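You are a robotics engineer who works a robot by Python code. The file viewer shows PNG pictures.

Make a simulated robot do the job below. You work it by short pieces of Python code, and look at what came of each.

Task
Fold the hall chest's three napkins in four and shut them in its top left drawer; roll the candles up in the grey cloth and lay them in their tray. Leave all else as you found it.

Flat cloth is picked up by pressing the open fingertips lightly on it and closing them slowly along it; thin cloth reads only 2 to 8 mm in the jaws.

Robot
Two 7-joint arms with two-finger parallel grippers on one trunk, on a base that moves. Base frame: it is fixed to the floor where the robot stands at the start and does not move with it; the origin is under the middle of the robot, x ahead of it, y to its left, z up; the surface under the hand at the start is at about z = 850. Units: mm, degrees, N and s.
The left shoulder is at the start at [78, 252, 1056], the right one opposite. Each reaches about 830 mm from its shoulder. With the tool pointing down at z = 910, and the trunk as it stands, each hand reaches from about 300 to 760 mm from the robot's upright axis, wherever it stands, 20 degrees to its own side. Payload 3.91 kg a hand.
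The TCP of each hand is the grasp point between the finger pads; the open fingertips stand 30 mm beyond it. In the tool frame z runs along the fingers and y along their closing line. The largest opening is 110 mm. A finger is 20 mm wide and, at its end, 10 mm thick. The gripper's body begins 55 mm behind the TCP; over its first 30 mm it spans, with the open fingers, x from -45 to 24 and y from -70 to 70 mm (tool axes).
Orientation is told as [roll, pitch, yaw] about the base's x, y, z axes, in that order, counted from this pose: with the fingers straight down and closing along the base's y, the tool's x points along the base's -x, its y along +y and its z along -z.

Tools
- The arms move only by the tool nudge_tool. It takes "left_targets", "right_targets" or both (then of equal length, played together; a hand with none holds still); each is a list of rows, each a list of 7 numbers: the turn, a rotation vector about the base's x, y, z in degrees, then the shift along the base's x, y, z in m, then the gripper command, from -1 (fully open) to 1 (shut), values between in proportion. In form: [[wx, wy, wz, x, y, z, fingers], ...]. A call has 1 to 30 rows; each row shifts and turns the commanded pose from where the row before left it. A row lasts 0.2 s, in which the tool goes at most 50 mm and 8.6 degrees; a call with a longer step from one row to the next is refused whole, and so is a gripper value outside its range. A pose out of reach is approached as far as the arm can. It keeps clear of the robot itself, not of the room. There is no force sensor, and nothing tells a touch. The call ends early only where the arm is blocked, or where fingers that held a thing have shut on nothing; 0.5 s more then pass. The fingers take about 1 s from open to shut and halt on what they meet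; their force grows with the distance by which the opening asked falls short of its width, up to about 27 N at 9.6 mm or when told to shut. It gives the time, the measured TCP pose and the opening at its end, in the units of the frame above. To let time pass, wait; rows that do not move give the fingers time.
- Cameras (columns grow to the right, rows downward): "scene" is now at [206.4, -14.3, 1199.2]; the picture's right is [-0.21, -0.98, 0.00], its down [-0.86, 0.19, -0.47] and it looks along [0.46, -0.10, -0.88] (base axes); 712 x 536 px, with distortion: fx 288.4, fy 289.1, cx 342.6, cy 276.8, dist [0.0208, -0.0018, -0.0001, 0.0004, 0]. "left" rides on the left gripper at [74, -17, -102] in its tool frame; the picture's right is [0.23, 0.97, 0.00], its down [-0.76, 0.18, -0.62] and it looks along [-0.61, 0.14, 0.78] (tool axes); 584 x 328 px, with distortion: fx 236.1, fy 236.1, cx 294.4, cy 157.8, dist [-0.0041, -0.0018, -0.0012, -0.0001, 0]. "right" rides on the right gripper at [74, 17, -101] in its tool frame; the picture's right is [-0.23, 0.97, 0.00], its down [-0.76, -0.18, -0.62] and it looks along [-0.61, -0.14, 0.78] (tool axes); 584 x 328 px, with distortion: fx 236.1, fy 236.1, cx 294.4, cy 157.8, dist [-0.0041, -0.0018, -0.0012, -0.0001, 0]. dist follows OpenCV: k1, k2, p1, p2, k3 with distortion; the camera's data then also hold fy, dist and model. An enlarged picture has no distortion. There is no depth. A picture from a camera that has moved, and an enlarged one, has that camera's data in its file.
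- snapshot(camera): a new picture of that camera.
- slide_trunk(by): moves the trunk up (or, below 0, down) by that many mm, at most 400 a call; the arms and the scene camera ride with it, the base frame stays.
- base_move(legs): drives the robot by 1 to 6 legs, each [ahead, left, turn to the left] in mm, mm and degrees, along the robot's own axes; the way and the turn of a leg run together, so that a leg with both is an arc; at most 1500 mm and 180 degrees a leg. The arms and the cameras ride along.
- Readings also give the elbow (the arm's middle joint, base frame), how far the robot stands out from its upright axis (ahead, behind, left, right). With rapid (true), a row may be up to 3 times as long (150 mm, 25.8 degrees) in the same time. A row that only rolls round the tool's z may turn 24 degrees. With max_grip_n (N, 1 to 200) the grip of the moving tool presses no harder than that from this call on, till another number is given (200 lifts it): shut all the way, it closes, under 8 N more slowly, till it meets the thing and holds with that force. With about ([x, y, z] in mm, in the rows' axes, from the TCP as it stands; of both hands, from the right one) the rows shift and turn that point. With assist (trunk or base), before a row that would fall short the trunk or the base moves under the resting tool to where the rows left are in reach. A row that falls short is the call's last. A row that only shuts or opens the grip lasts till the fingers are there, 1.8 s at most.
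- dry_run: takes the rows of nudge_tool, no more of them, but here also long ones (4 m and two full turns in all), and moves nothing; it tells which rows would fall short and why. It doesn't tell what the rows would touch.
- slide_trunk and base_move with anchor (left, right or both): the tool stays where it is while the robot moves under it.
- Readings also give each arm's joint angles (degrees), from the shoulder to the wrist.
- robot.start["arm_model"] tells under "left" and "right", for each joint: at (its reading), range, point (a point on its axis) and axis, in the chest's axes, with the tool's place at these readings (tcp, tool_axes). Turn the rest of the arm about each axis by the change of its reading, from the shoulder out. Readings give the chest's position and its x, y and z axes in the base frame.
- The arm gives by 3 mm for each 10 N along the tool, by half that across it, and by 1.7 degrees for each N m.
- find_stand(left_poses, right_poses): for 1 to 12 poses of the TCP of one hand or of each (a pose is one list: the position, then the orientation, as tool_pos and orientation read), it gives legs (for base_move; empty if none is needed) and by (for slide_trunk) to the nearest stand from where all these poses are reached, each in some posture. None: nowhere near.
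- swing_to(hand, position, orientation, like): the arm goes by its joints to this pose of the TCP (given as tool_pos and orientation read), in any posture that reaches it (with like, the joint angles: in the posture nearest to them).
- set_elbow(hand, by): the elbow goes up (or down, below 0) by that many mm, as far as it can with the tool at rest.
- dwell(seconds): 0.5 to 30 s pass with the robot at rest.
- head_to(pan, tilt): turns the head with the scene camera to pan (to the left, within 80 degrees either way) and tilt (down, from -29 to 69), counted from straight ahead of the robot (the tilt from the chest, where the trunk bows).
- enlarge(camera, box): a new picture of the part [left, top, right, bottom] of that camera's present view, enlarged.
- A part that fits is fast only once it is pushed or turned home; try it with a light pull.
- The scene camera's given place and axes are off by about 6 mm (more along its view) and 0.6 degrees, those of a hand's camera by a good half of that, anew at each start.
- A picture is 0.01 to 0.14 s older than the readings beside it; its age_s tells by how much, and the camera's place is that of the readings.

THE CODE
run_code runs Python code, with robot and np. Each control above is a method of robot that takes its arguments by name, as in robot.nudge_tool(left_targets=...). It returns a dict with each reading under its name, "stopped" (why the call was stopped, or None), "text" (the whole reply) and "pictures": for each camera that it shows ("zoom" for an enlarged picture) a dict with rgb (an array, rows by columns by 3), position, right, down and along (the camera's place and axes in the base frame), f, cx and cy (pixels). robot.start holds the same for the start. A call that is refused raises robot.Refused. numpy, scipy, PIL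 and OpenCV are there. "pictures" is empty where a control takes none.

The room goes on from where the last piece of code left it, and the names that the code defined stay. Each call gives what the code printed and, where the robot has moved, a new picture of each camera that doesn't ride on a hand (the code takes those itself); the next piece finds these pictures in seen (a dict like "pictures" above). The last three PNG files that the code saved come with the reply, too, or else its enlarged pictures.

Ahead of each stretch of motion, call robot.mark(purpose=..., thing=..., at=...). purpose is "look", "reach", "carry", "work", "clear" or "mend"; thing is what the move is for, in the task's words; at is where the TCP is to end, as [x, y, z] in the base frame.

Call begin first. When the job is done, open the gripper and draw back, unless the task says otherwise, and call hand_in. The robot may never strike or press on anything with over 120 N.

Request:
begin()

```text
The code runs in /workdir/runs/start0.
time_s: 0.0
left_tool_pos: [311.6, 190.9, 637.0]
left_orientation: [0.0, 0.1, -0.3]
left_gripper_width: 109.9
left_joint angles: [18.7, 0.5, -12.4, 128.5, -2.7, -114.9, 10.7]
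left_elbow: [26.1, 247.9, 725.7]
right_tool_pos: [423.2, -265.1, 952.2]
right_orientation: [0.2, -0.4, 0.4]
right_gripper_width: 109.9
right_joint angles: [1.8, 134.9, 33.8, 123.9, -60.4, 65.4, -128.0]
right_elbow: [226.0, -476.1, 1255.1]
trunk travel left (down, up): [-318.0, 196.0]
robot x, y, heading: [-1.2, -3.9, -0.0]
stands out: [470.0, 310.0, 310.0, 560.0]
chest position: [61.1, -0.2, 1066.2]
chest axes: [[0.842, 0.0, -0.5394], [0.0, 1.0, 0.0], [0.5394, 0.0, 0.842]]
head pan, tilt: [-12.3, 61.8]
at 0 s; pictures: scene
```

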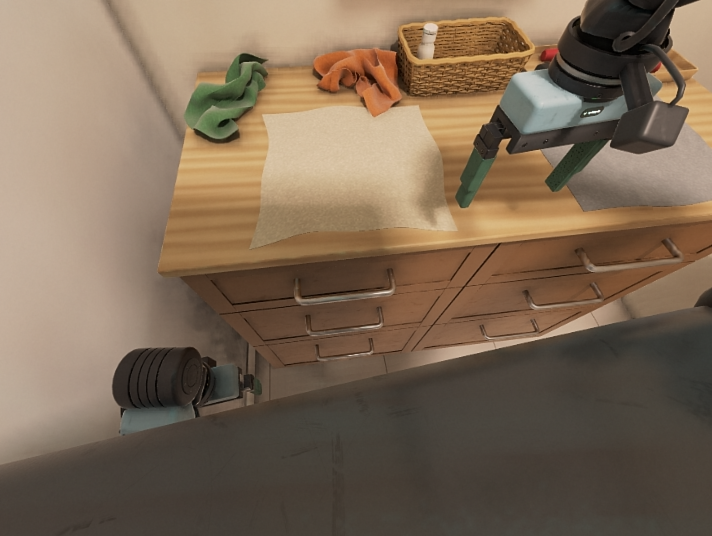

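```python
import json
from PIL import Image
s=robot.start
print(s.keys())
print(s['text'] if 'text' in s else '')
print(s['arm_model'])
p=s['pictures']['scene']
print({k:v for k,v in p.items() if k!='rgb'})
def save(p,name,scale=1):
    im=Image.fromarray(p['rgb'] if isinstance(p,dict) else p)
    if scale!=1: im=im.resize((int(im.width*scale),int(im.height*scale)),Image.LANCZOS)
    im.save(name)
save(p,'s0.png',2)
r=robot.snapshot(camera='right'); save(r['pictures']['right'],'r0.png',2); print(r['text'])
r=robot.snapshot(camera='left'); save(r['pictures']['left'],'l0.png',2)
```

```text
dict_keys(['stopped', 'text', 'time_s', 'left_tool_pos', 'left_orientation', 'left_gripper_width', 'left_joint angles', 'left_elbow', 'right_tool_pos', 'right_orientation', 'right_gripper_width', 'right_joint angles', 'right_elbow', 'trunk travel left (down, up)', 'robot x, y, heading', 'stands out', 'chest position', 'chest axes', 'head pan, tilt', 'pictures', 'arm_model'])
time_s: 0.0
left_tool_pos: [311.6, 190.9, 637.0]
left_orientation: [0.0, 0.1, -0.3]
left_gripper_width: 109.9
left_joint angles: [18.7, 0.5, -12.4, 128.5, -2.7, -114.9, 10.7]
left_elbow: [26.1, 247.9, 725.7]
right_tool_pos: [423.2, -265.1, 952.2]
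right_orientation: [0.2, -0.4, 0.4]
right_gripper_width: 109.9
right_joint angles: [1.8, 134.9, 33.8, 123.9, -60.4, 65.4, -128.0]
right_elbow: [226.0, -476.1, 1255.1]
trunk travel left (down, up): [-318.0, 196.0]
robot x, y, heading: [-1.2, -3.9, -0.0]
stands out: [470.0, 310.0, 310.0, 560.0]
chest position: [61.1, -0.2, 1066.2]
chest axes: [[0.842, 0.0, -0.5394], [0.0, 1.0, 0.0], [0.5394, 0.0, 0.842]]
head pan, tilt: [-12.3, 61.8]
{'left': {'at': [18.71, 0.45, -12.45, 128.5, -2.73, -114.87, 10.73], 'range': [[-66.0, 170.0], [-23.0, 147.0], [-147.0, 147.0], [2.0, 144.0], [-164.0, 164.0], [-115.0, 115.0], [-172.0, 172.0]], 'point': [[20.0, 182.0, 0.0], [20.0, 252.0, 0.0], [52.0, 252.8, -94.6], [154.5, 248.2, -305.9], [230.9, 227.3, -240.3], [340.5, 191.0, -66.2], [370.0, 191.0, -112.6]], 'axis': [[0.0, -1.0, 0.0], [0.9472, 0.0, 0.3207], [-0.3207, -0.0079, 0.9471], [-0.2017, -0.9765, -0.0765], [-0.5246, 0.1736, -0.8335], [-0.162, -0.9815, -0.1025], [-0.5377, 0.0007, 0.8431]], 'slides': [False, False, False, False, False, False, False], 'tcp': [442.6, 190.9, -226.4], 'tool_axes': [[-0.8431, 0.0056, -0.5377], [0.0051, 1.0, 0.0024], [0.5377, -0.0007, -0.8431]]}, 'right': {'at': [1.79, 134.86, 33.83, 123.89, -60.36, 65.41, -128.02], 'range': [[-66.0, 170.0], [-23.0, 147.0], [-147.0, 147.0], [2.0, 144.0], [-164.0, 164.0], [-115.0, 115.0], [-172.0, 172.0]], 'point': [[20.0, -182.0, 0.0], [20.0, -252.0, 0.0], [17.8, -322.8, 70.4], [37.2, -476.1, 247.3], [118.3, -416.3, 267.5], [262.7, -265.6, 258.3], [292.7, -265.5, 212.2]], 'axis': [[0.0, -1.0, 0.0], [-0.9995, 0.0, -0.0313], [-0.022, -0.7088, 0.7051], [-0.5749, 0.586, 0.5711], [0.6913, 0.7212, -0.0442], [-0.6648, 0.6109, -0.4299], [0.5451, 0.0032, -0.8384]], 'slides': [False, False, False, False, False, False, False], 'tcp': [366.3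, -265.0, 99.0], 'tool_axes': [[-0.8383, -0.0064, -0.5451], [-0.0071, 1.0, -0.0008], [0.5451, 0.0032, -0.8384]]}}
{'position': array([ 206.4,  -14.3, 1199.2]), 'right': array([-0.2132, -0.977 ,  0.    ]), 'down': array([-0.8608,  0.1879, -0.4729]), 'along': array([ 0.4621, -0.1008, -0.8811]), 'f': 288.4, 'cx': 342.6, 'cy': 276.8, 'fy': 289.1, 'dist': array([ 0.0208, -0.0018, -0.0001,  0.0004,  0.    ]), 'model': 'radial', 'age_s': 0.08}
taken
at 0 s; pictures: s0.png, r0.png, l0.png
```

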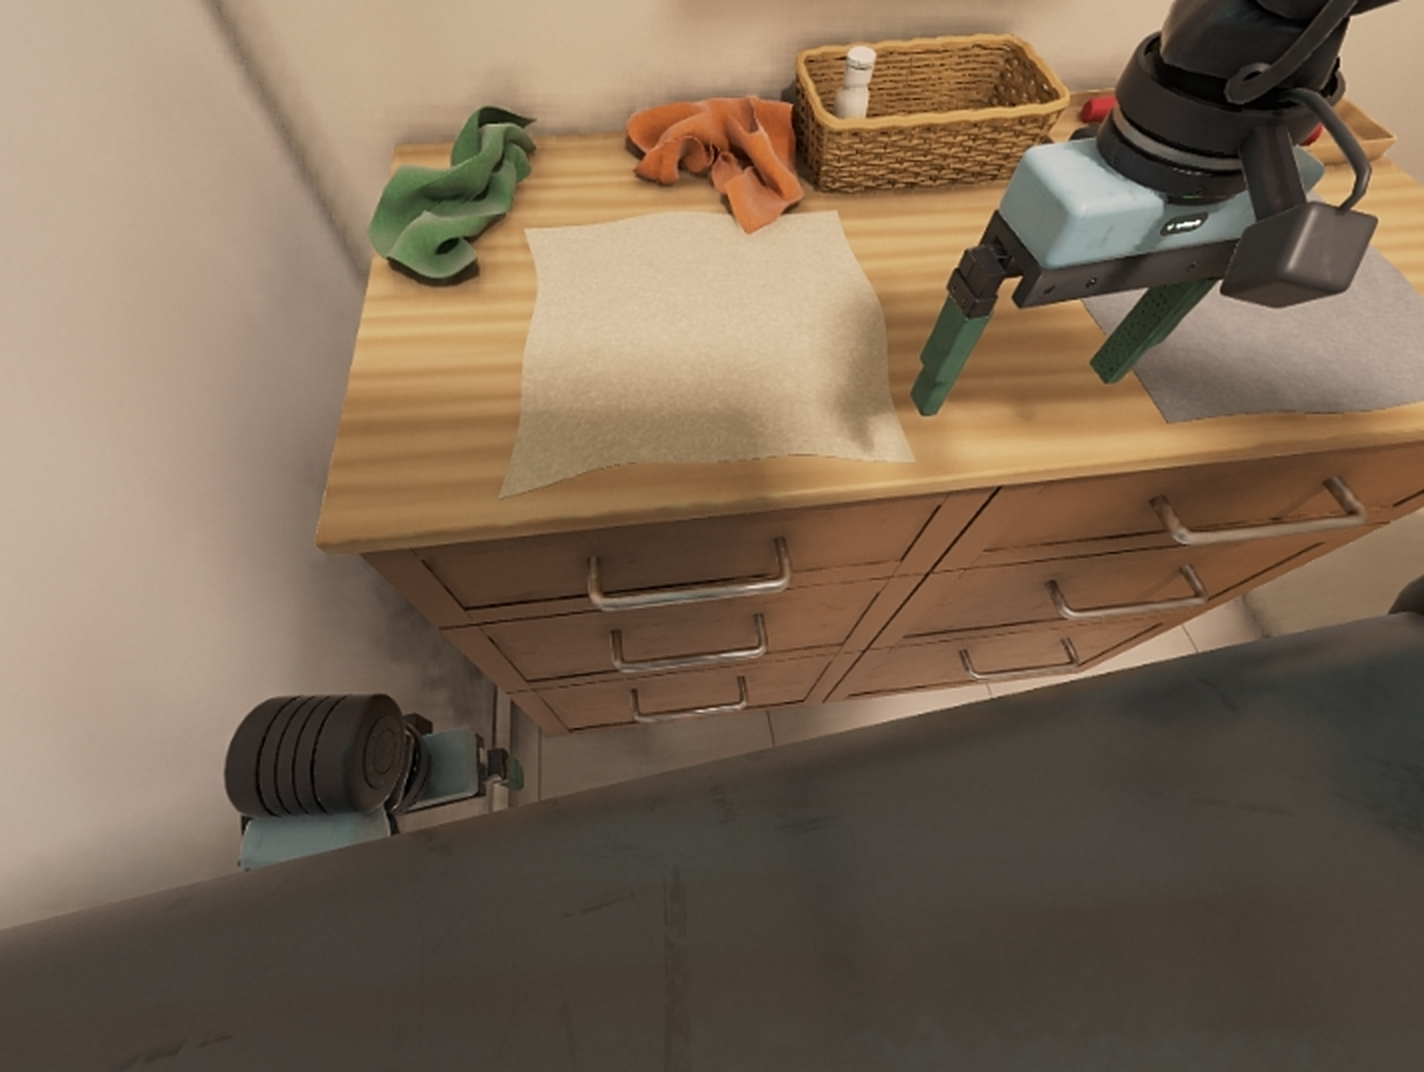

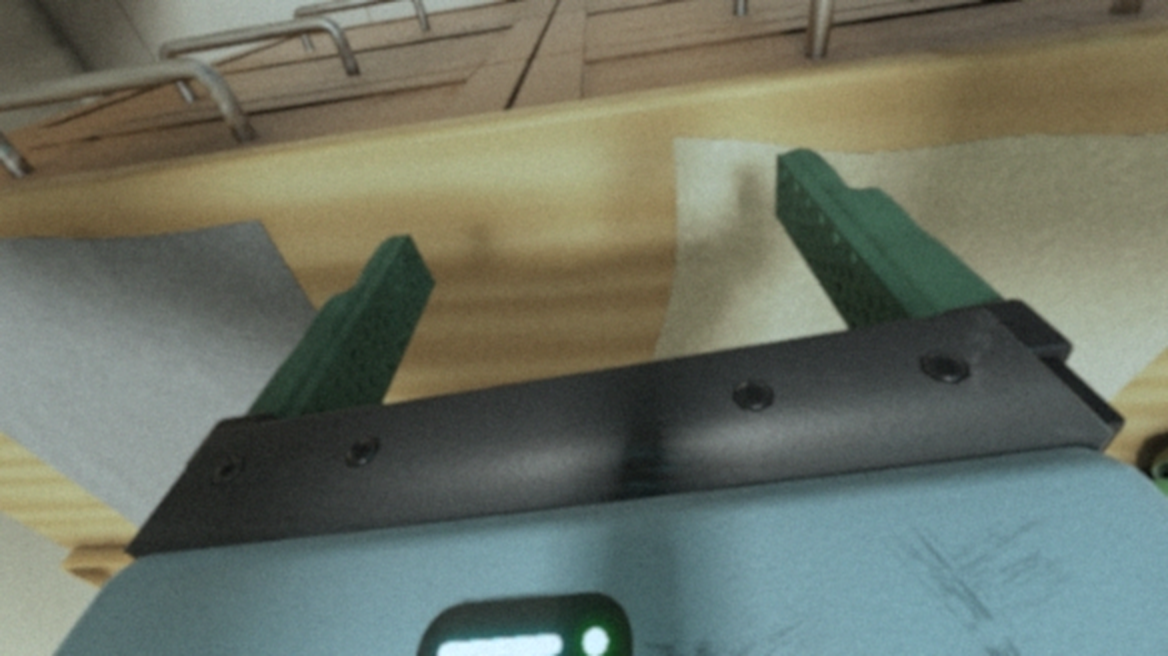

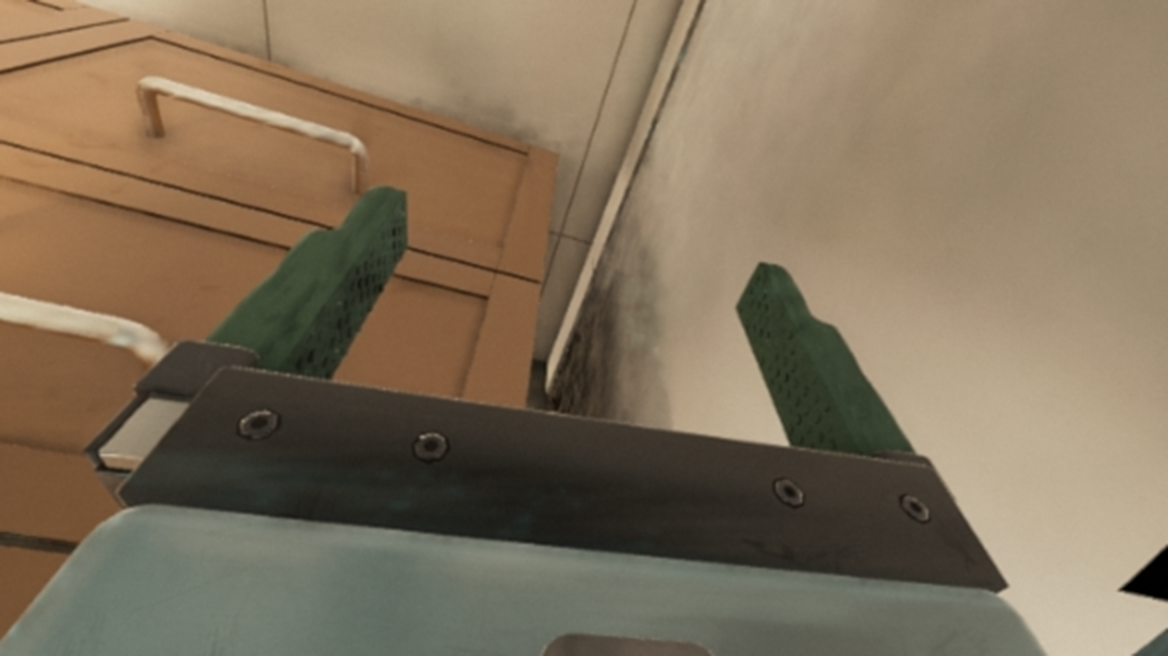

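```python
import cv2
from scipy.spatial.transform import Rotation as Rot
def Kof(p):
    return np.array([[p['f'],0,p['cx']],[0,p.get('fy',p['f']) or p['f'],p['cy']],[0,0,1.]])
def Dof(p):
    d=p.get('dist',None)
    return np.zeros(5) if d is None else np.array(d,float)
def Rof(p):
    R=np.array([p['right'],p['down'],p['along']],float)
    U,_,Vt=np.linalg.svd(R); return U@Vt
def ray(p,u,v):
    n=cv2.undistortPoints(np.array([[[u,v]]],float),Kof(p),Dof(p))[0,0]
    d=Rof(p).T@np.array([n[0],n[1],1.]); return d/np.linalg.norm(d)
def unp(p,u,v,z=850.):
    d=ray(p,u,v); o=np.array(p['position'],float); return o+d*(z-o[2])/d[2]
def proj(p,P):
    P=np.atleast_2d(np.array(P,float)); c=(P-np.array(p['position']))@Rof(p).T
    uv,_=cv2.projectPoints(c,np.zeros(3),np.zeros(3),Kof(p),Dof(p)); uv=uv[:,0]
    uv[c[:,2]<=1]=-1e4
    return uv
def tri(obs):
    A=np.zeros((3,3));b=np.zeros(3)
    for p,u,v in obs:
        d=ray(p,u,v);M=np.eye(3)-np.outer(d,d);A+=M;b+=M@np.array(p['position'])
    X=np.linalg.solve(A,b)
    return X,[float(np.linalg.norm(np.cross(X-np.array(p['position']),ray(p,u,v)))) for p,u,v in obs]
def ortho(p,name,xr=(250,850),yr=(-900,300),z=850.,s=1.2,grid=50,marks=None):
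    # up = +x, left = +y
    H=int((xr[1]-xr[0])*s);W=int((yr[1]-yr[0])*s)
    rr,cc=np.mgrid[0:H,0:W]
    P=np.stack([xr[1]-rr/s,yr[1]-cc/s,np.full(rr.shape,z)],-1).reshape(-1,3)
    uv=proj(p,P).reshape(H,W,2).astype(np.float32)
    im=cv2.remap(p['rgb'],uv[...,0],uv[...,1],cv2.INTER_CUBIC)
    im=np.ascontiguousarray(im)
    if grid:
        ov=im.copy()
        for x in range(int(np.ceil(xr[0]/grid)*grid),int(xr[1])+1,grid):
            r=int((xr[1]-x)*s); cv2.line(ov,(0,r),(W,r),(0,255,255),1)
        for y in range(int(np.ceil(yr[0]/grid)*grid),int(yr[1])+1,grid):
            c=int((yr[1]-y)*s); cv2.line(ov,(c,0),(c,H),(0,255,255),1)
        im=cv2.addWeighted(ov,0.25,im,0.75,0)
        for x in range(int(np.ceil(xr[0]/grid)*grid),int(xr[1])+1,grid):
            r=int((xr[1]-x)*s); cv2.putText(im,str(x),(2,r-2),0,0.4,(0,0,255),1)
        for y in range(int(np.ceil(yr[0]/grid)*grid),int(yr[1])+1,grid):
            c=int((yr[1]-y)*s); cv2.putText(im,str(y),(c+2,12),0,0.4,(0,0,255),1)
    if marks is not None:
        for m in marks: cv2.circle(im,(int((yr[1]-m[1])*s),int((xr[1]-m[0])*s)),4,(255,0,0),1)
    if name: Image.fromarray(im).save(name)
    return im
p0=robot.start['pictures']['scene']
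ortho(p0,'o0.png')
for n,(u,v) in dict(FL=(159,272),BL=(198,72),F2=(711,213),nFL=(250,248),nFR=(457,231),nBL=(262,114),nBR=(418,106),gFL=(584,211)).items(): print(n,unp(p0,u,v).round())
```

```text
FL [451. 191. 850.]
BL [948. 145. 850.]
F2 [ 377. -620.  850.]
nFL [464.  67. 850.]
nFR [ 429. -238.  850.]
nBL [774.  23. 850.]
nBR [ 733. -283.  850.]
gFL [ 422. -442.  850.]
at 0 s; pictures: o0.png
```

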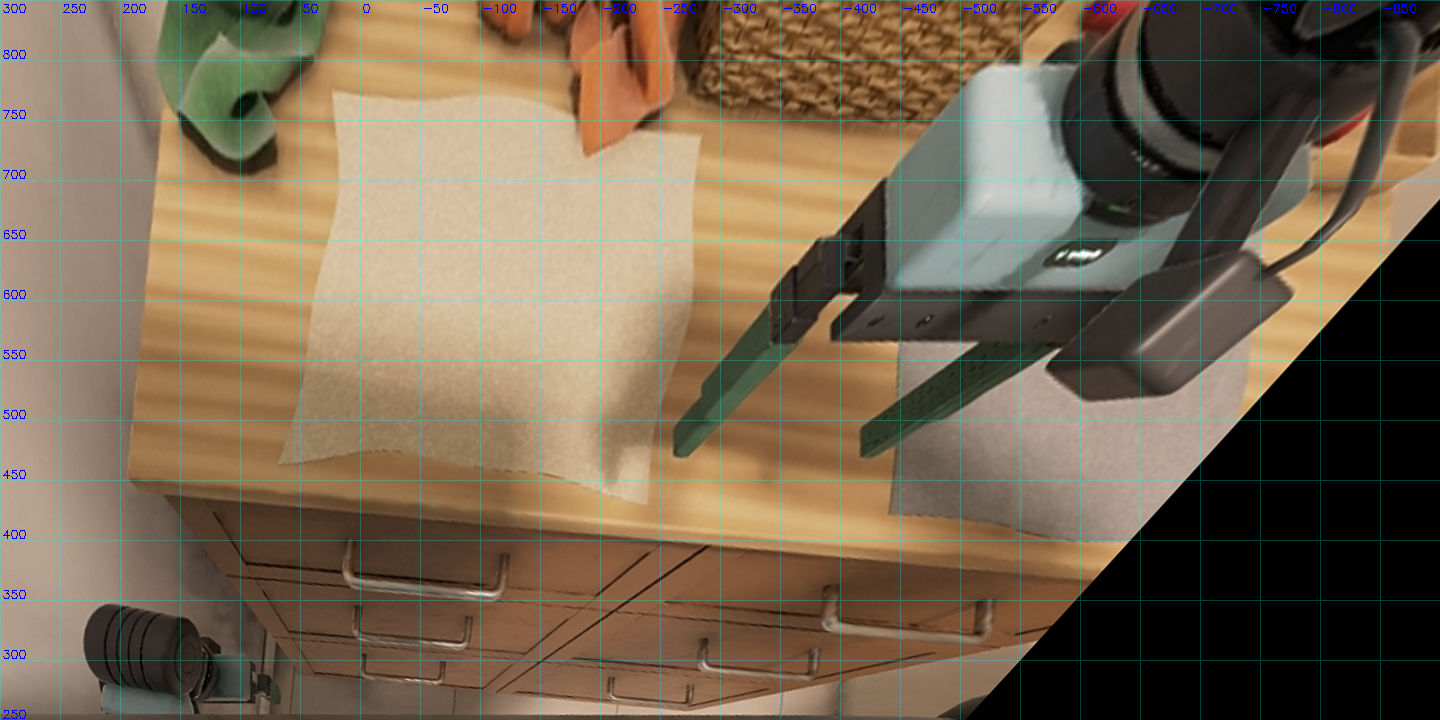

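```python
robot.mark(purpose='look',thing='candles, grey cloth and tray',at=[423,-265,952])
r=robot.head_to(pan=-42,tilt=45); print(r['text'])
pR=r['pictures'].get('scene') or robot.snapshot(camera='scene')['pictures']['scene']
save(pR,'s1.png',2)
z=robot.enlarge(camera='scene',box=[250,80,560,310])['pictures']['zoom']; save(z,'z1.png'); print({k:v for k,v in z.items() if k!='rgb'}, z['rgb'].shape)
```

```text
time_s: 1.4
left_tool_pos: [311.6, 190.9, 637.0]
left_orientation: [0.0, 0.1, -0.3]
left_gripper_width: 109.9
left_joint angles: [18.7, 0.5, -12.4, 128.5, -2.7, -114.9, 10.7]
left_elbow: [26.1, 247.9, 725.7]
right_tool_pos: [423.2, -265.1, 952.2]
right_orientation: [0.2, -0.4, 0.4]
right_gripper_width: 109.9
right_joint angles: [1.8, 134.9, 33.8, 123.9, -60.4, 65.4, -128.0]
right_elbow: [226.0, -476.1, 1255.1]
trunk travel left (down, up): [-318.0, 196.0]
robot x, y, heading: [-1.2, -3.9, -0.0]
stands out: [470.0, 310.0, 310.0, 560.0]
chest position: [61.1, -0.2, 1066.2]
chest axes: [[0.8421, 0.0, -0.5394], [0.0, 1.0, 0.0], [0.5394, 0.0, 0.8421]]
head pan, tilt: [-42.0, 44.9]
{'position': array([ 204.1,  -57.2, 1221.8]), 'right': array([-0.6689, -0.7433,  0.    ]), 'down': array([-0.5251,  0.4726, -0.7077]), 'along': array([ 0.5261, -0.4734, -0.7065]), 'f': 668.2, 'cx': 214.1, 'cy': 456.1, 'age_s': 0.09} (539, 712, 3)
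at 1 s; pictures: scene, s1.png, z1.png
```

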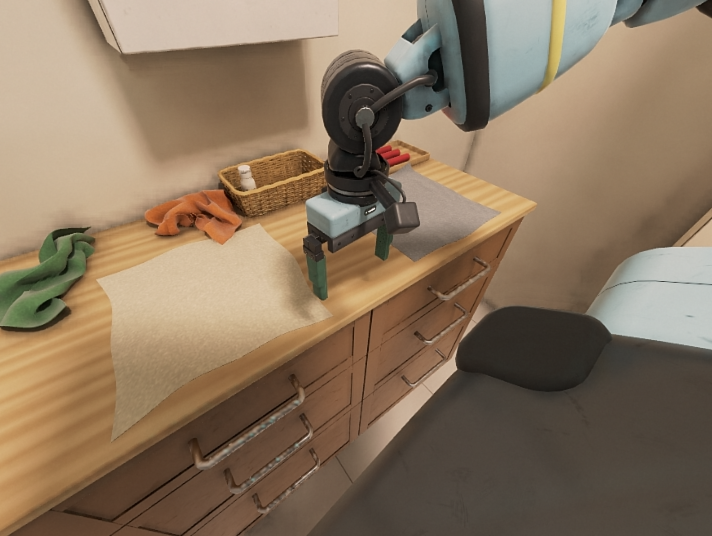

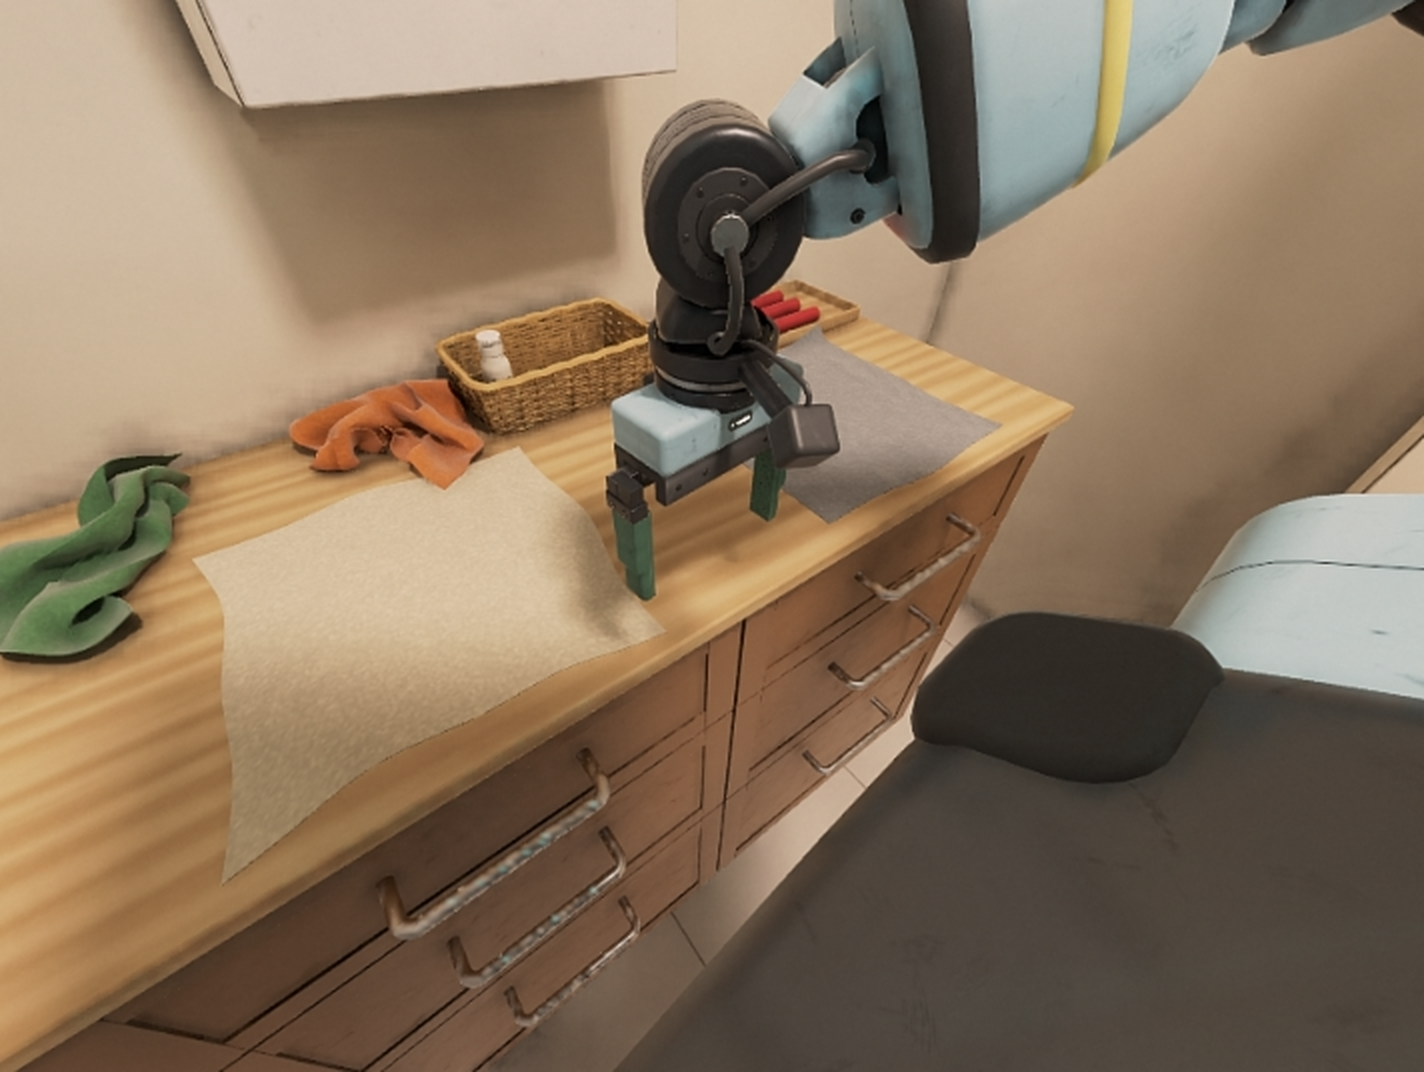

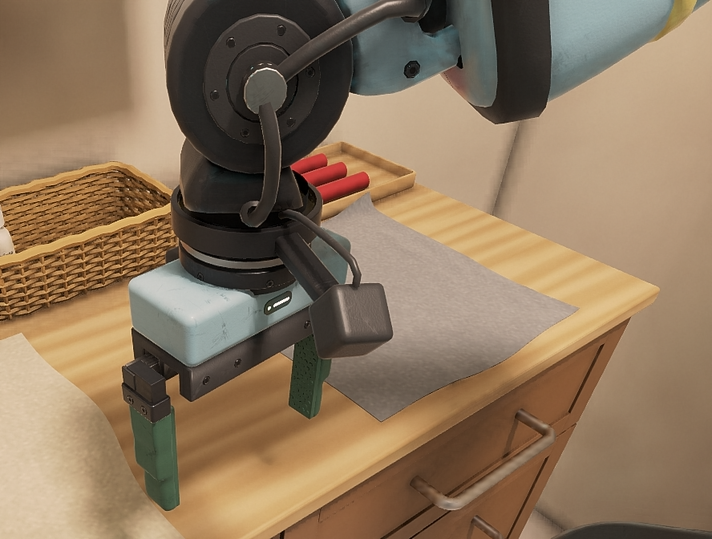

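```python
robot.mark(purpose='look',thing='napkins and the room on the left',at=[312,191,637])
r=robot.head_to(pan=20,tilt=45)
pL=r['pictures'].get('scene') or robot.snapshot(camera='scene')['pictures']['scene']
save(pL,'s2.png',2)
ortho(pR,'o1.png',xr=(250,1050),yr=(-1000,300),s=1.1)
ortho(pL,'o2.png',xr=(250,1050),yr=(-600,500),s=1.1)
```

```text
at 3 s; pictures: scene, s2.png, o1.png, o2.png
```

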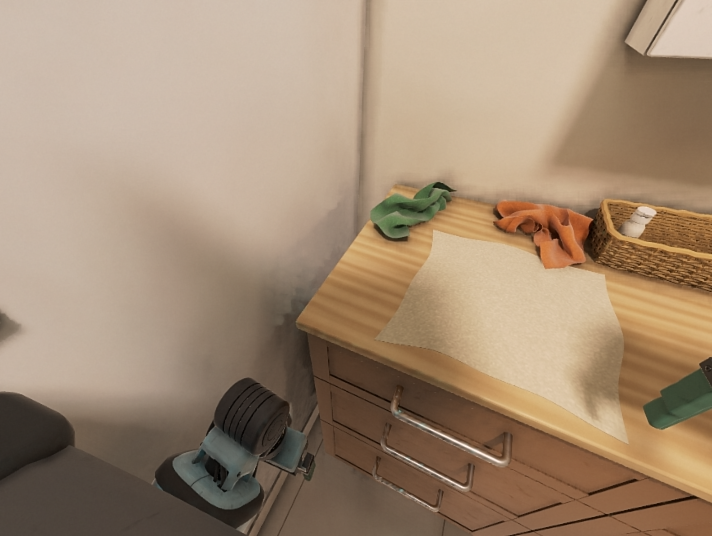

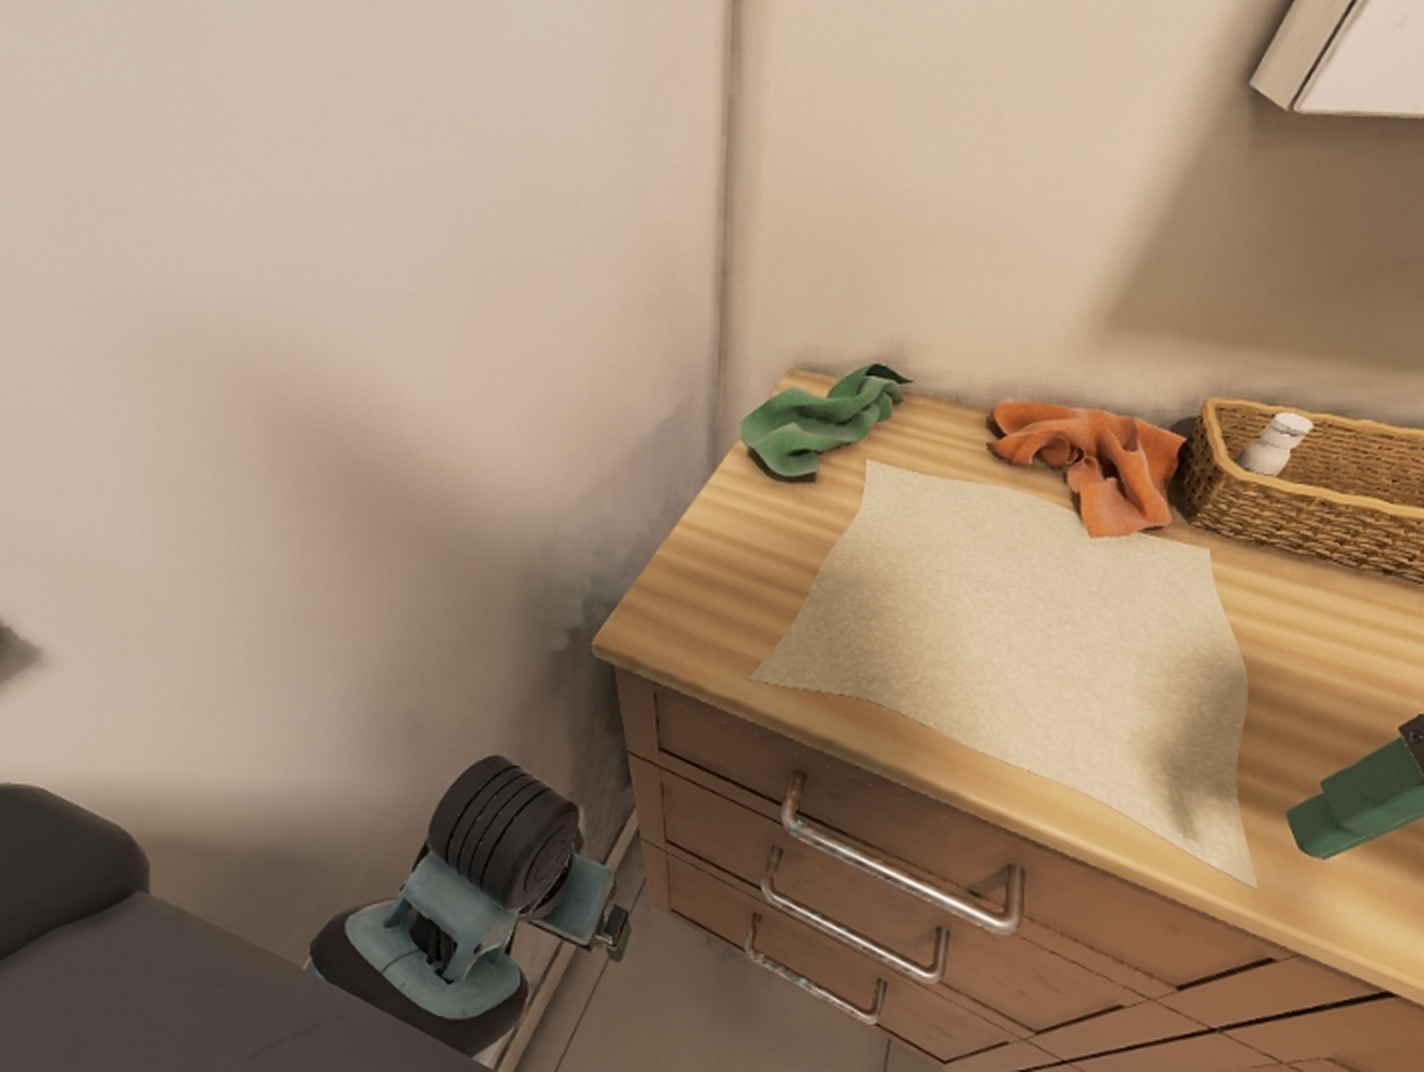

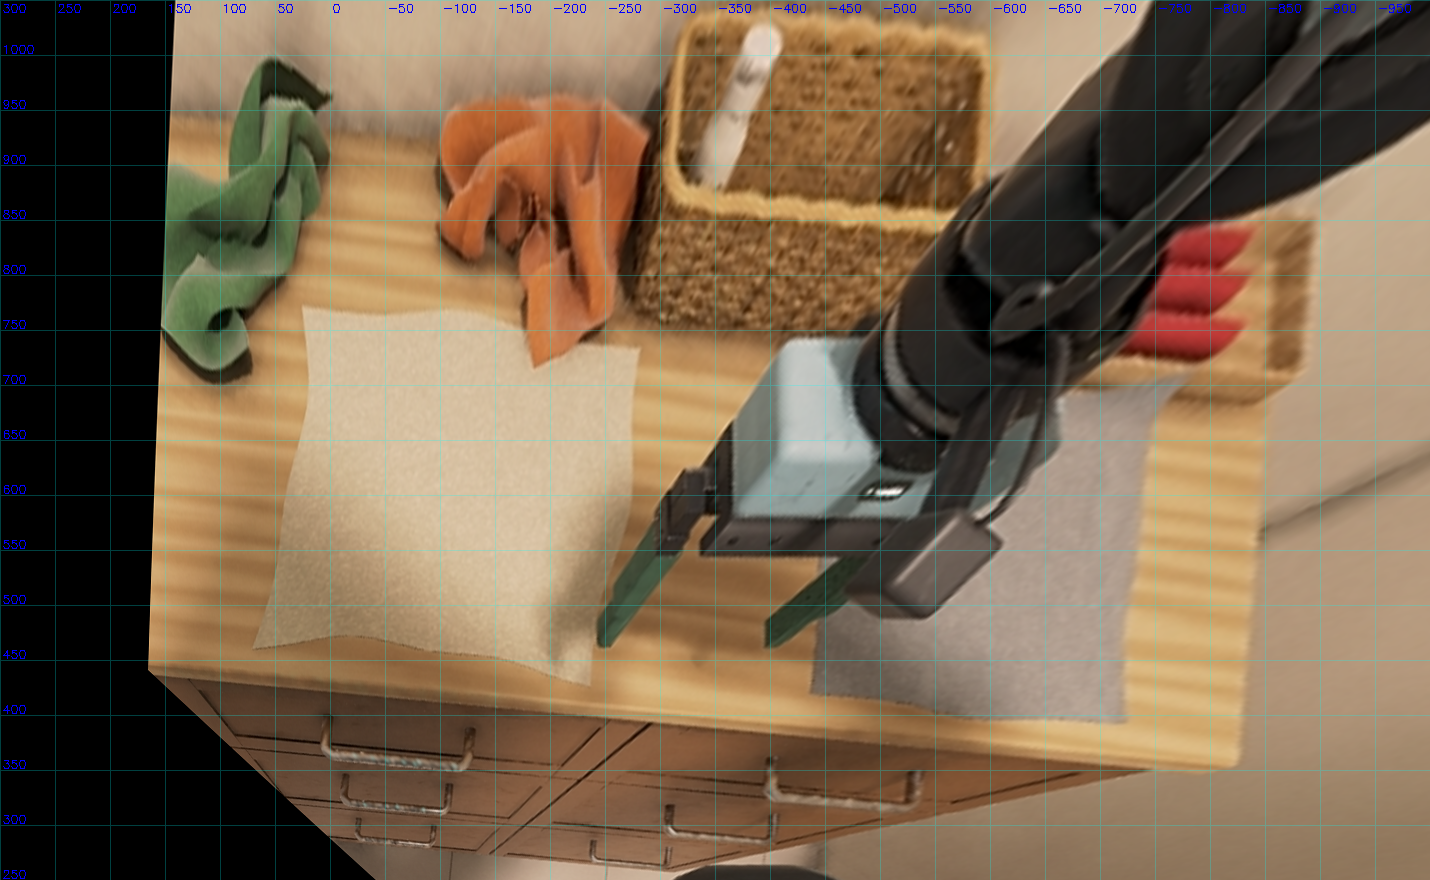

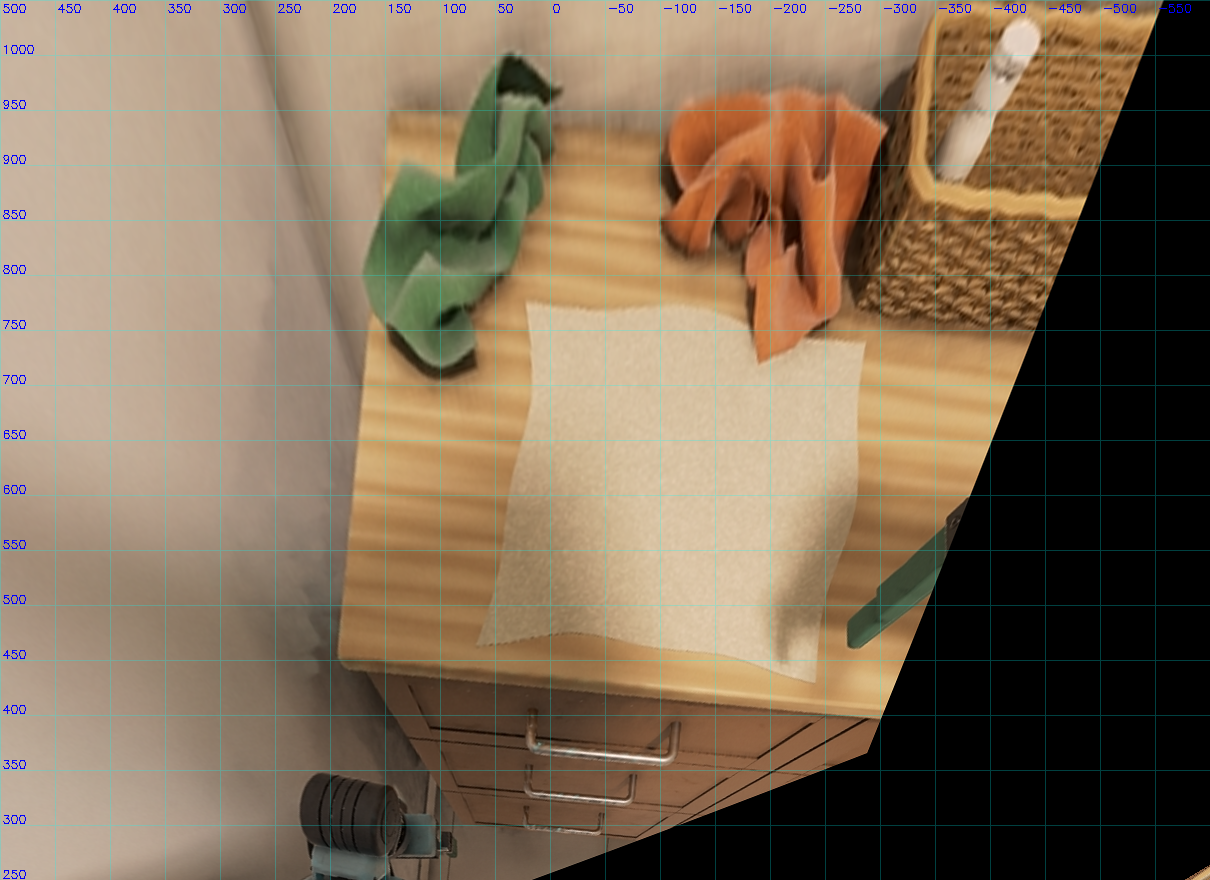

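```python
pl=robot.snapshot(camera='left')['pictures']['left']
print('baseboard (left cam)')
for u,v in [(341,0),(305,90),(273,185)]: print(unp(pl,u,v,0).round(), )
for u,v in [(352,2),(316,90),(277,195)]: print('top',unp(pl,u,v,80).round(), )
print('scene',[unp(pL,u,v,0).round() for u,v in [(259,536),(318,420)]])
print('chest foot',unp(pl,279,76,0).round())
# corner of the room: ray
for p,(u,v) in [(pL,(366,5)),(pL,(360,200)),(p0,(110,10)),(p0,(180,135))]:
    print(p['position'],ray(p,u,v).round(3), unp(p,u,v,850).round() if ray(p,u,v)[2]<-0.2 else '')
# cabinet corners
print('cab FL bottom',tri([(pL,646,55),(pR,122,53.5)]))
print('cab BL bottom',tri([(pL,626,42),(pR,107,44)]))
# handle top left: corners
print('handle L corner',tri([(pL,395,413),(pR,199,465),(p0,299,302)]))
print('handle R corner',tri([(pL,506,463),(pR,302,398),(p0,393,291)]))
print('nap FL',tri([(pL,375.5,340),(pR,110.5,442),(p0,249.5,248.5)]))
print('nap FR',tri([(pL,628.5,444),(pR,333,316),(p0,457.5,231)]))
print('nap BL',tri([(pL,433,230),(pR,96,279),(p0,262,114.5)]))
print('nap BR',tri([(pL,605,274.5),(pR,260,224),(p0,418.5,105.5)]))
z=robot.enlarge(camera='scene',box=[355,165,475,255])['pictures']['zoom']; save(z,'zg.png',1.5); zg=z
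z=robot.enlarge(camera='scene',box=[485,185,605,275])['pictures']['zoom']; save(z,'zo.png',1.5); zo=z
```

```text
baseboard (left cam)
[269. 306.   0.]
[527. 276.   0.]
[978. 247.   0.]
top [264. 318.  80.]
top [488. 296.  80.]
top [951. 264.  80.]
scene [array([204., 302.,   0.]), array([578., 264.,   0.])]
chest foot [501. 185.   0.]
[ 220.9   29.3 1221.8] [ 0.957  0.286 -0.039] 
[ 220.9   29.3 1221.8] [ 0.831  0.241 -0.501] [838. 208. 850.]
[ 206.4  -14.3 1199.2] [ 0.901  0.32  -0.292] [1283.  368.  850.]
[ 206.4  -14.3 1199.2] [ 0.803  0.284 -0.524] [742. 175. 850.]
cab FL bottom (array([ 765.77118231, -165.02650578, 1155.65504387]), [1.2734882782742858, 1.2734882782740593])
cab BL bottom (array([ 875.83558043, -171.66460901, 1155.75201528]), [2.0153681318286556, 2.0153681318286707])
handle L corner (array([387.29663635,  12.82414949, 805.89354881]), [0.022023729075502322, 1.9277748060366142, 1.9103765594614481])
handle R corner (array([ 377.58150435, -130.99288285,  795.44455868]), [3.1572245907394674, 2.8694976007630815, 0.5127135523084485])
nap FL (array([444.52909947,  62.09858831, 875.24741296]), [1.0697737980270832, 1.4674521513553924, 0.6442142461019537])
nap FR (array([ 418.65105911, -228.81580902,  865.24210099]), [1.932137036132832, 2.1724321180447417, 0.25966285986625565])
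nap BL (array([749.37295019,  21.57680912, 864.76845297]), [0.6508929582885359, 0.3362181157495204, 0.6251447732402353])
nap BR (array([ 717.48108057, -275.58380329,  861.09649864]), [3.185704570507774, 3.248030314484253, 0.18890411633731966])
at 3 s; pictures: zg.png, zo.png
```

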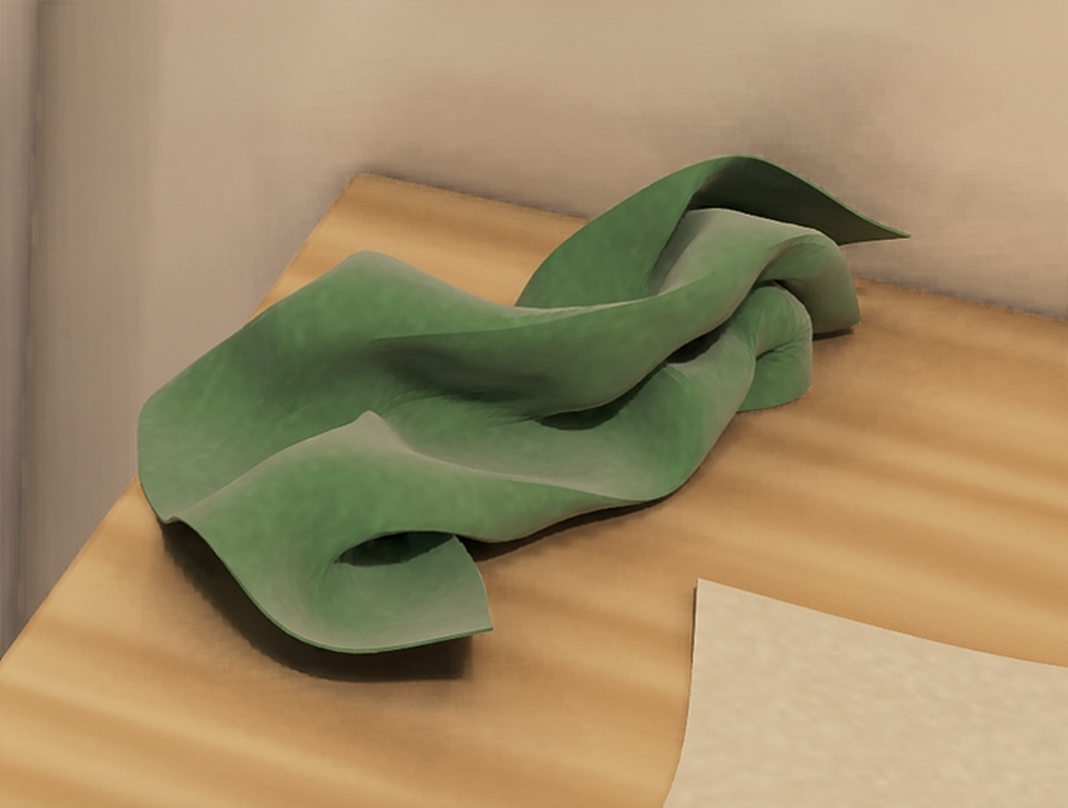

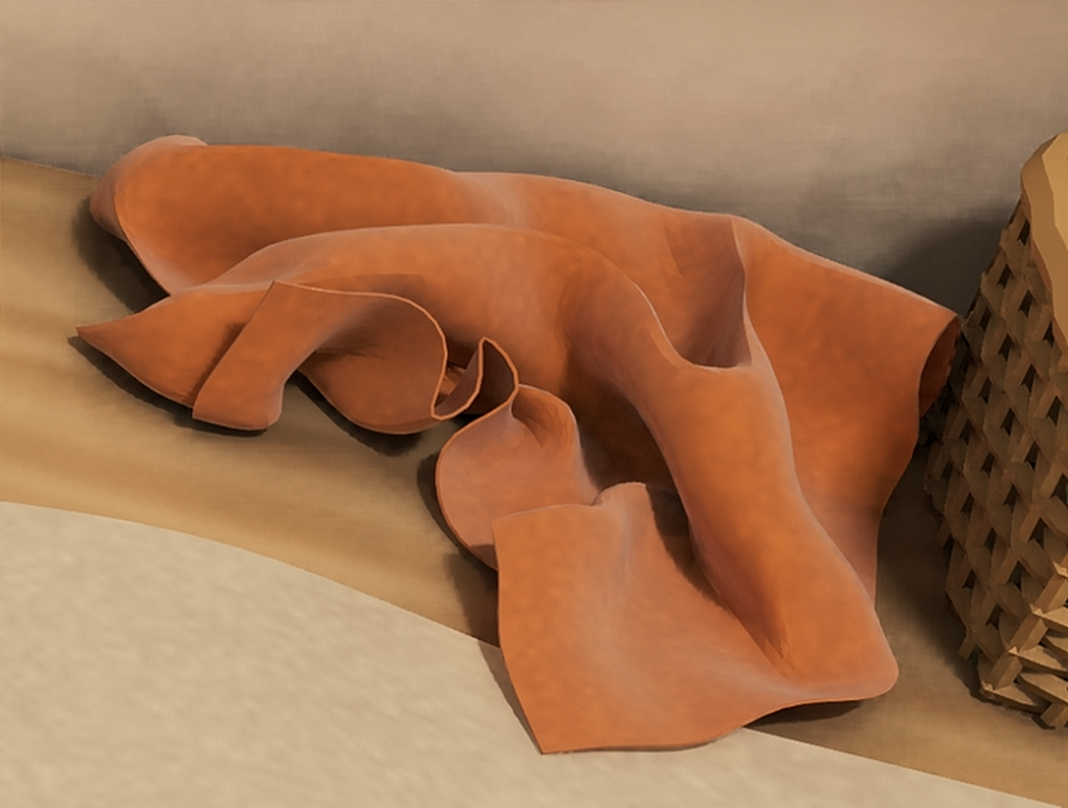

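```python
pr=robot.snapshot(camera='right')['pictures']['right']
print('nap FR',tri([(pL,628.5,444),(pR,333,316),(p0,457.5,231),(pr,337,69.5)]))
print('grey FL',tri([(pR,414.5,261),(p0,584,211),(pr,130,110)]))
AM=robot.start['arm_model']
def fk(hand,q,ch=None,cax=None):
    m=AM[hand]; R=np.eye(3); t=np.zeros(3); pts=[]
    for i in range(7):
        a=np.array(m['axis'][i]);a=a/np.linalg.norm(a); p=np.array(m['point'][i])
        pts.append(R@p+t)
        Ri=Rot.from_rotvec(a*np.radians(q[i]-m['at'][i])).as_matrix()
        t=R@(p-Ri@p)+t; R=R@Ri
    tcp=R@np.array(m['tcp'])+t; T=R@np.array(m['tool_axes']).T
    pts=np.array(pts+[tcp])
    if ch is not None:
        C=np.array(cax).T; pts=pts@C.T+np.array(ch); T=C@T
    return pts,T
s=robot.start
for h in ['left','right']:
    pts,T=fk(h,s[h+'_joint angles'],s['chest position'],s['chest axes']); print(pts.round(),T.round(2))
    pts,T=fk(h,[0,0,0,0,0,0,0]); print(pts.round(),T.round(2))
print(robot.find_stand(left_poses=[[470,50,880,0,0,0],[760,10,880,0,0,0]],right_poses=[[440,-225,880,0,0,0],[730,-270,880,0,0,0]]))
print([m for m in dir(robot) if not m.startswith('_')])
```

```text
nap FR (array([ 417.83953657, -228.80332021,  865.33846278]), [2.574459440706825, 1.5569464978478247, 0.9345992137790302, 2.049711169379912])
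grey FL (array([ 402.49400566, -400.32585204,  882.67605012]), [3.787314707801892, 1.0730227006838635, 4.857851067962905])
[[  78.  182. 1055.]
 [  78.  252. 1055.]
 [  54.  253.  959.]
 [  26.  248.  725.]
 [ 126.  227.  739.]
 [ 312.  191.  827.]
 [ 312.  191.  772.]
 [ 312.  191.  637.]] [[-1.    0.01 -0.  ]
 [ 0.01  1.   -0.  ]
 [ 0.   -0.   -1.  ]]
[[  20.  182.    0.]
 [  20.  252.    0.]
 [  20.  252. -100.]
 [  50.  252. -333.]
 [  20.  252. -431.]
 [  20.  252. -640.]
 [  20.  252. -695.]
 [  20.  252. -830.]] [[-1.  0.  0.]
 [ 0.  1.  0.]
 [-0.  0. -1.]]
[[  78. -182. 1055.]
 [  78. -252. 1055.]
 [ 114. -323. 1116.]
 [ 226. -476. 1255.]
 [ 305. -416. 1228.]
 [ 422. -266. 1142.]
 [ 422. -266. 1087.]
 [ 423. -265.  952.]] [[-1.   -0.01  0.01]
 [-0.01  1.    0.  ]
 [-0.01  0.   -1.  ]]
[[  20. -182.    0.]
 [  20. -252.    0.]
 [  20. -252. -100.]
 [  50. -252. -333.]
 [  20. -252. -431.]
 [  20. -252. -640.]
 [  20. -252. -695.]
 [  20. -252. -830.]] [[-1.  0.  0.]
 [ 0.  1. -0.]
 [-0. -0. -1.]]
{'stopped': None, 'text': 'legs: [[150.0, -75.0, 0.0]]\nby: 100.0', 'legs': [[150.0, -75.0, 0.0]], 'by': 100.0, 'pictures': {}}
['Refused', 'start']
at 3 s; pictures: scene
```

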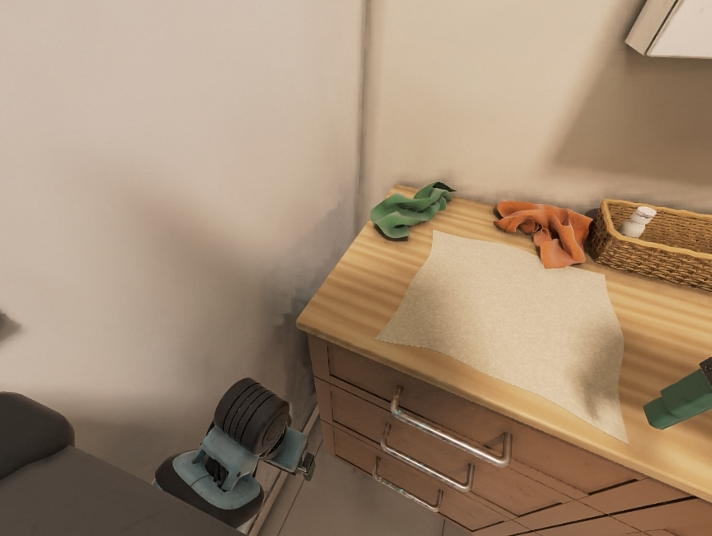

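```python
TH=np.radians(-5.3)
Cc=np.array([[np.cos(TH),-np.sin(TH),0],[np.sin(TH),np.cos(TH),0],[0,0,1]])  # chest->base
def B(*p): 
    p=np.array(p[0] if len(p)==1 else p,float); return p@Cc.T
def U(*p):
    p=np.array(p[0] if len(p)==1 else p,float); return p@Cc
def unu(p,u,v,U0):
    d=U(ray(p,u,v));o=U(p['position']); return o+d*(U0-o[0])/d[0]
print('corner right',unu(pR,472,150,935).round(), 'floor',U(unp(pR,486,303,0)).round(),U(unp(pR,680,240,0)).round(),U(unp(pR,711,210,0)).round())
print('cab right',U(unp(pR,338,36,1156)).round(),'cab left',U(unp(pR,122,53.5,1156)).round(),U(unp(pL,646,55,1156)).round())
for U0 in (445,450,455):
  print(U0,[unu(p0,u,v,U0).round() for u,v in [(297,280),(391,270),(307,317),(317,346),(220,314),(460,287),(282,368),(206,275),(498,244)]])
print('chest foot',U(unp(pl,279,76,0)).round(), U(unp(p0,282,368,0)).round())
print([unu(p0,u,v,405).round() for u,v in [(299,302),(393,291),(309,333),(319,359)]])
print('handle',tri([(p0,299,302),(pL,395,413),(pR,199,465)])[0]@Cc, tri([(p0,391,270),(pr,409,28),(pL,508,434)]))
```

```text
corner right [  935. -1314.   694.] floor [  559. -1277.     0.] [  122. -2783.     0.] [  105. -3410.     0.]
cab right [ 758. -437. 1156.] cab left [ 764.  -92. 1156.] [ 786.  -96. 1156.]
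445 [array([445.,  55., 759.]), array([ 445., -110.,  758.]), array([445.,  57., 578.]), array([445.,  54., 326.]), array([445., 224., 651.]), array([ 445., -274.,  650.]), array([445., 204.,  84.]), array([445., 188., 806.]), array([ 445., -280.,  807.])]
450 [array([450.,  56., 749.]), array([ 450., -113.,  749.]), array([450.,  58., 565.]), array([450.,  55., 308.]), array([450., 229., 639.]), array([ 450., -280.,  638.]), array([450., 209.,  60.]), array([450., 192., 798.]), array([ 450., -286.,  799.])]
455 [array([455.,  57., 740.]), array([ 455., -115.,  739.]), array([455.,  59., 552.]), array([455.,  56., 289.]), array([455., 233., 628.]), array([ 455., -286.,  627.]), array([455., 213.,  37.]), array([455., 196., 790.]), array([ 455., -292.,  790.])]
chest foot [482. 230.   0.] [463. 219.   0.]
[array([405.,  54., 755.]), array([ 405., -106.,  757.]), array([405.,  55., 585.]), array([405.,  51., 329.])]
handle [384.45625212  48.5441402  805.89354881] (array([ 422.51444179, -142.77104479,  779.82299048]), [1.4977418926167692, 1.4396371513297437, 2.6507500810634776])
at 3 s; pictures: none, as the robot has not moved
```

```python
def st(r):
    for k in ['stopped','time_s','robot x, y, heading','stands out','chest position','chest axes','trunk travel left (down, up)','head pan, tilt']:
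        if k in r: print(k,r[k],end='; ')
    print()
    for h in ['left','right']:
        print(h,'uvz',U(r[h+'_tool_pos']).round(1),'ori',r[h+'_orientation'],'w',r[h+'_gripper_width'],'elbow',U(r[h+'_elbow']).round(),'q',r[h+'_joint angles'])
robot.mark(purpose='reach',thing='beige napkin',at=[470,50,950])
r=robot.base_move(legs=[[0,-200,-5.3]]); st(r)
r=robot.slide_trunk(by=100); st(r); last=r
```

```text
stopped None; time_s 5.6; robot x, y, heading [-12.9, -197.0, -5.1]; stands out [470.0, 310.0, 310.0, 560.0]; chest position [50.9, -202.9, 1066.2]; chest axes [[0.8382, -0.0805, -0.5394], [0.0953, 0.9954, -0.0004], [0.537, -0.0511, 0.8421]]; trunk travel left (down, up) [-318.0, 196.0]; head pan, tilt [20.0, 45.0]; 
left uvz [320.5  -7.3 636.8] ori [-0.1, 0.1, -5.8] w 109.9 elbow [ 36.  51. 726.] q [18.7, 0.5, -12.4, 128.5, -2.7, -114.9, 10.7]
right uvz [ 430.7 -463.5  952.5] ori [0.2, -0.4, -5.1] w 109.9 elbow [ 232. -674. 1255.] q [1.8, 134.9, 33.8, 123.9, -60.4, 65.4, -128.0]
stopped the arm was blocked; the commanded pose is now the measured one; time_s 6.9; robot x, y, heading [-12.9, -197.4, -5.1]; stands out [470.0, 300.0, 310.0, 560.0]; chest position [43.6, -203.5, 1108.6]; chest axes [[0.8634, -0.0823, -0.4978], [0.0952, 0.9955, 0.0005], [0.4955, -0.0479, 0.8673]]; trunk travel left (down, up) [-363.0, 151.0]; head pan, tilt [20.0, 45.0]; 
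left uvz [322.1  -1.9 689.5] ori [1.0, -0.2, -6.1] w 109.9 elbow [ 33.  14. 771.] q [16.5, -6.2, -8.0, 128.8, -9.8, -115.9, 1.5]
right uvz [ 430.3 -465.  1006.5] ori [0.4, -0.7, -5.1] w 109.9 elbow [ 225. -677. 1295.] q [-1.5, 134.1, 36.1, 122.1, -59.8, 67.8, -128.7]
at 7 s; pictures: scene
```

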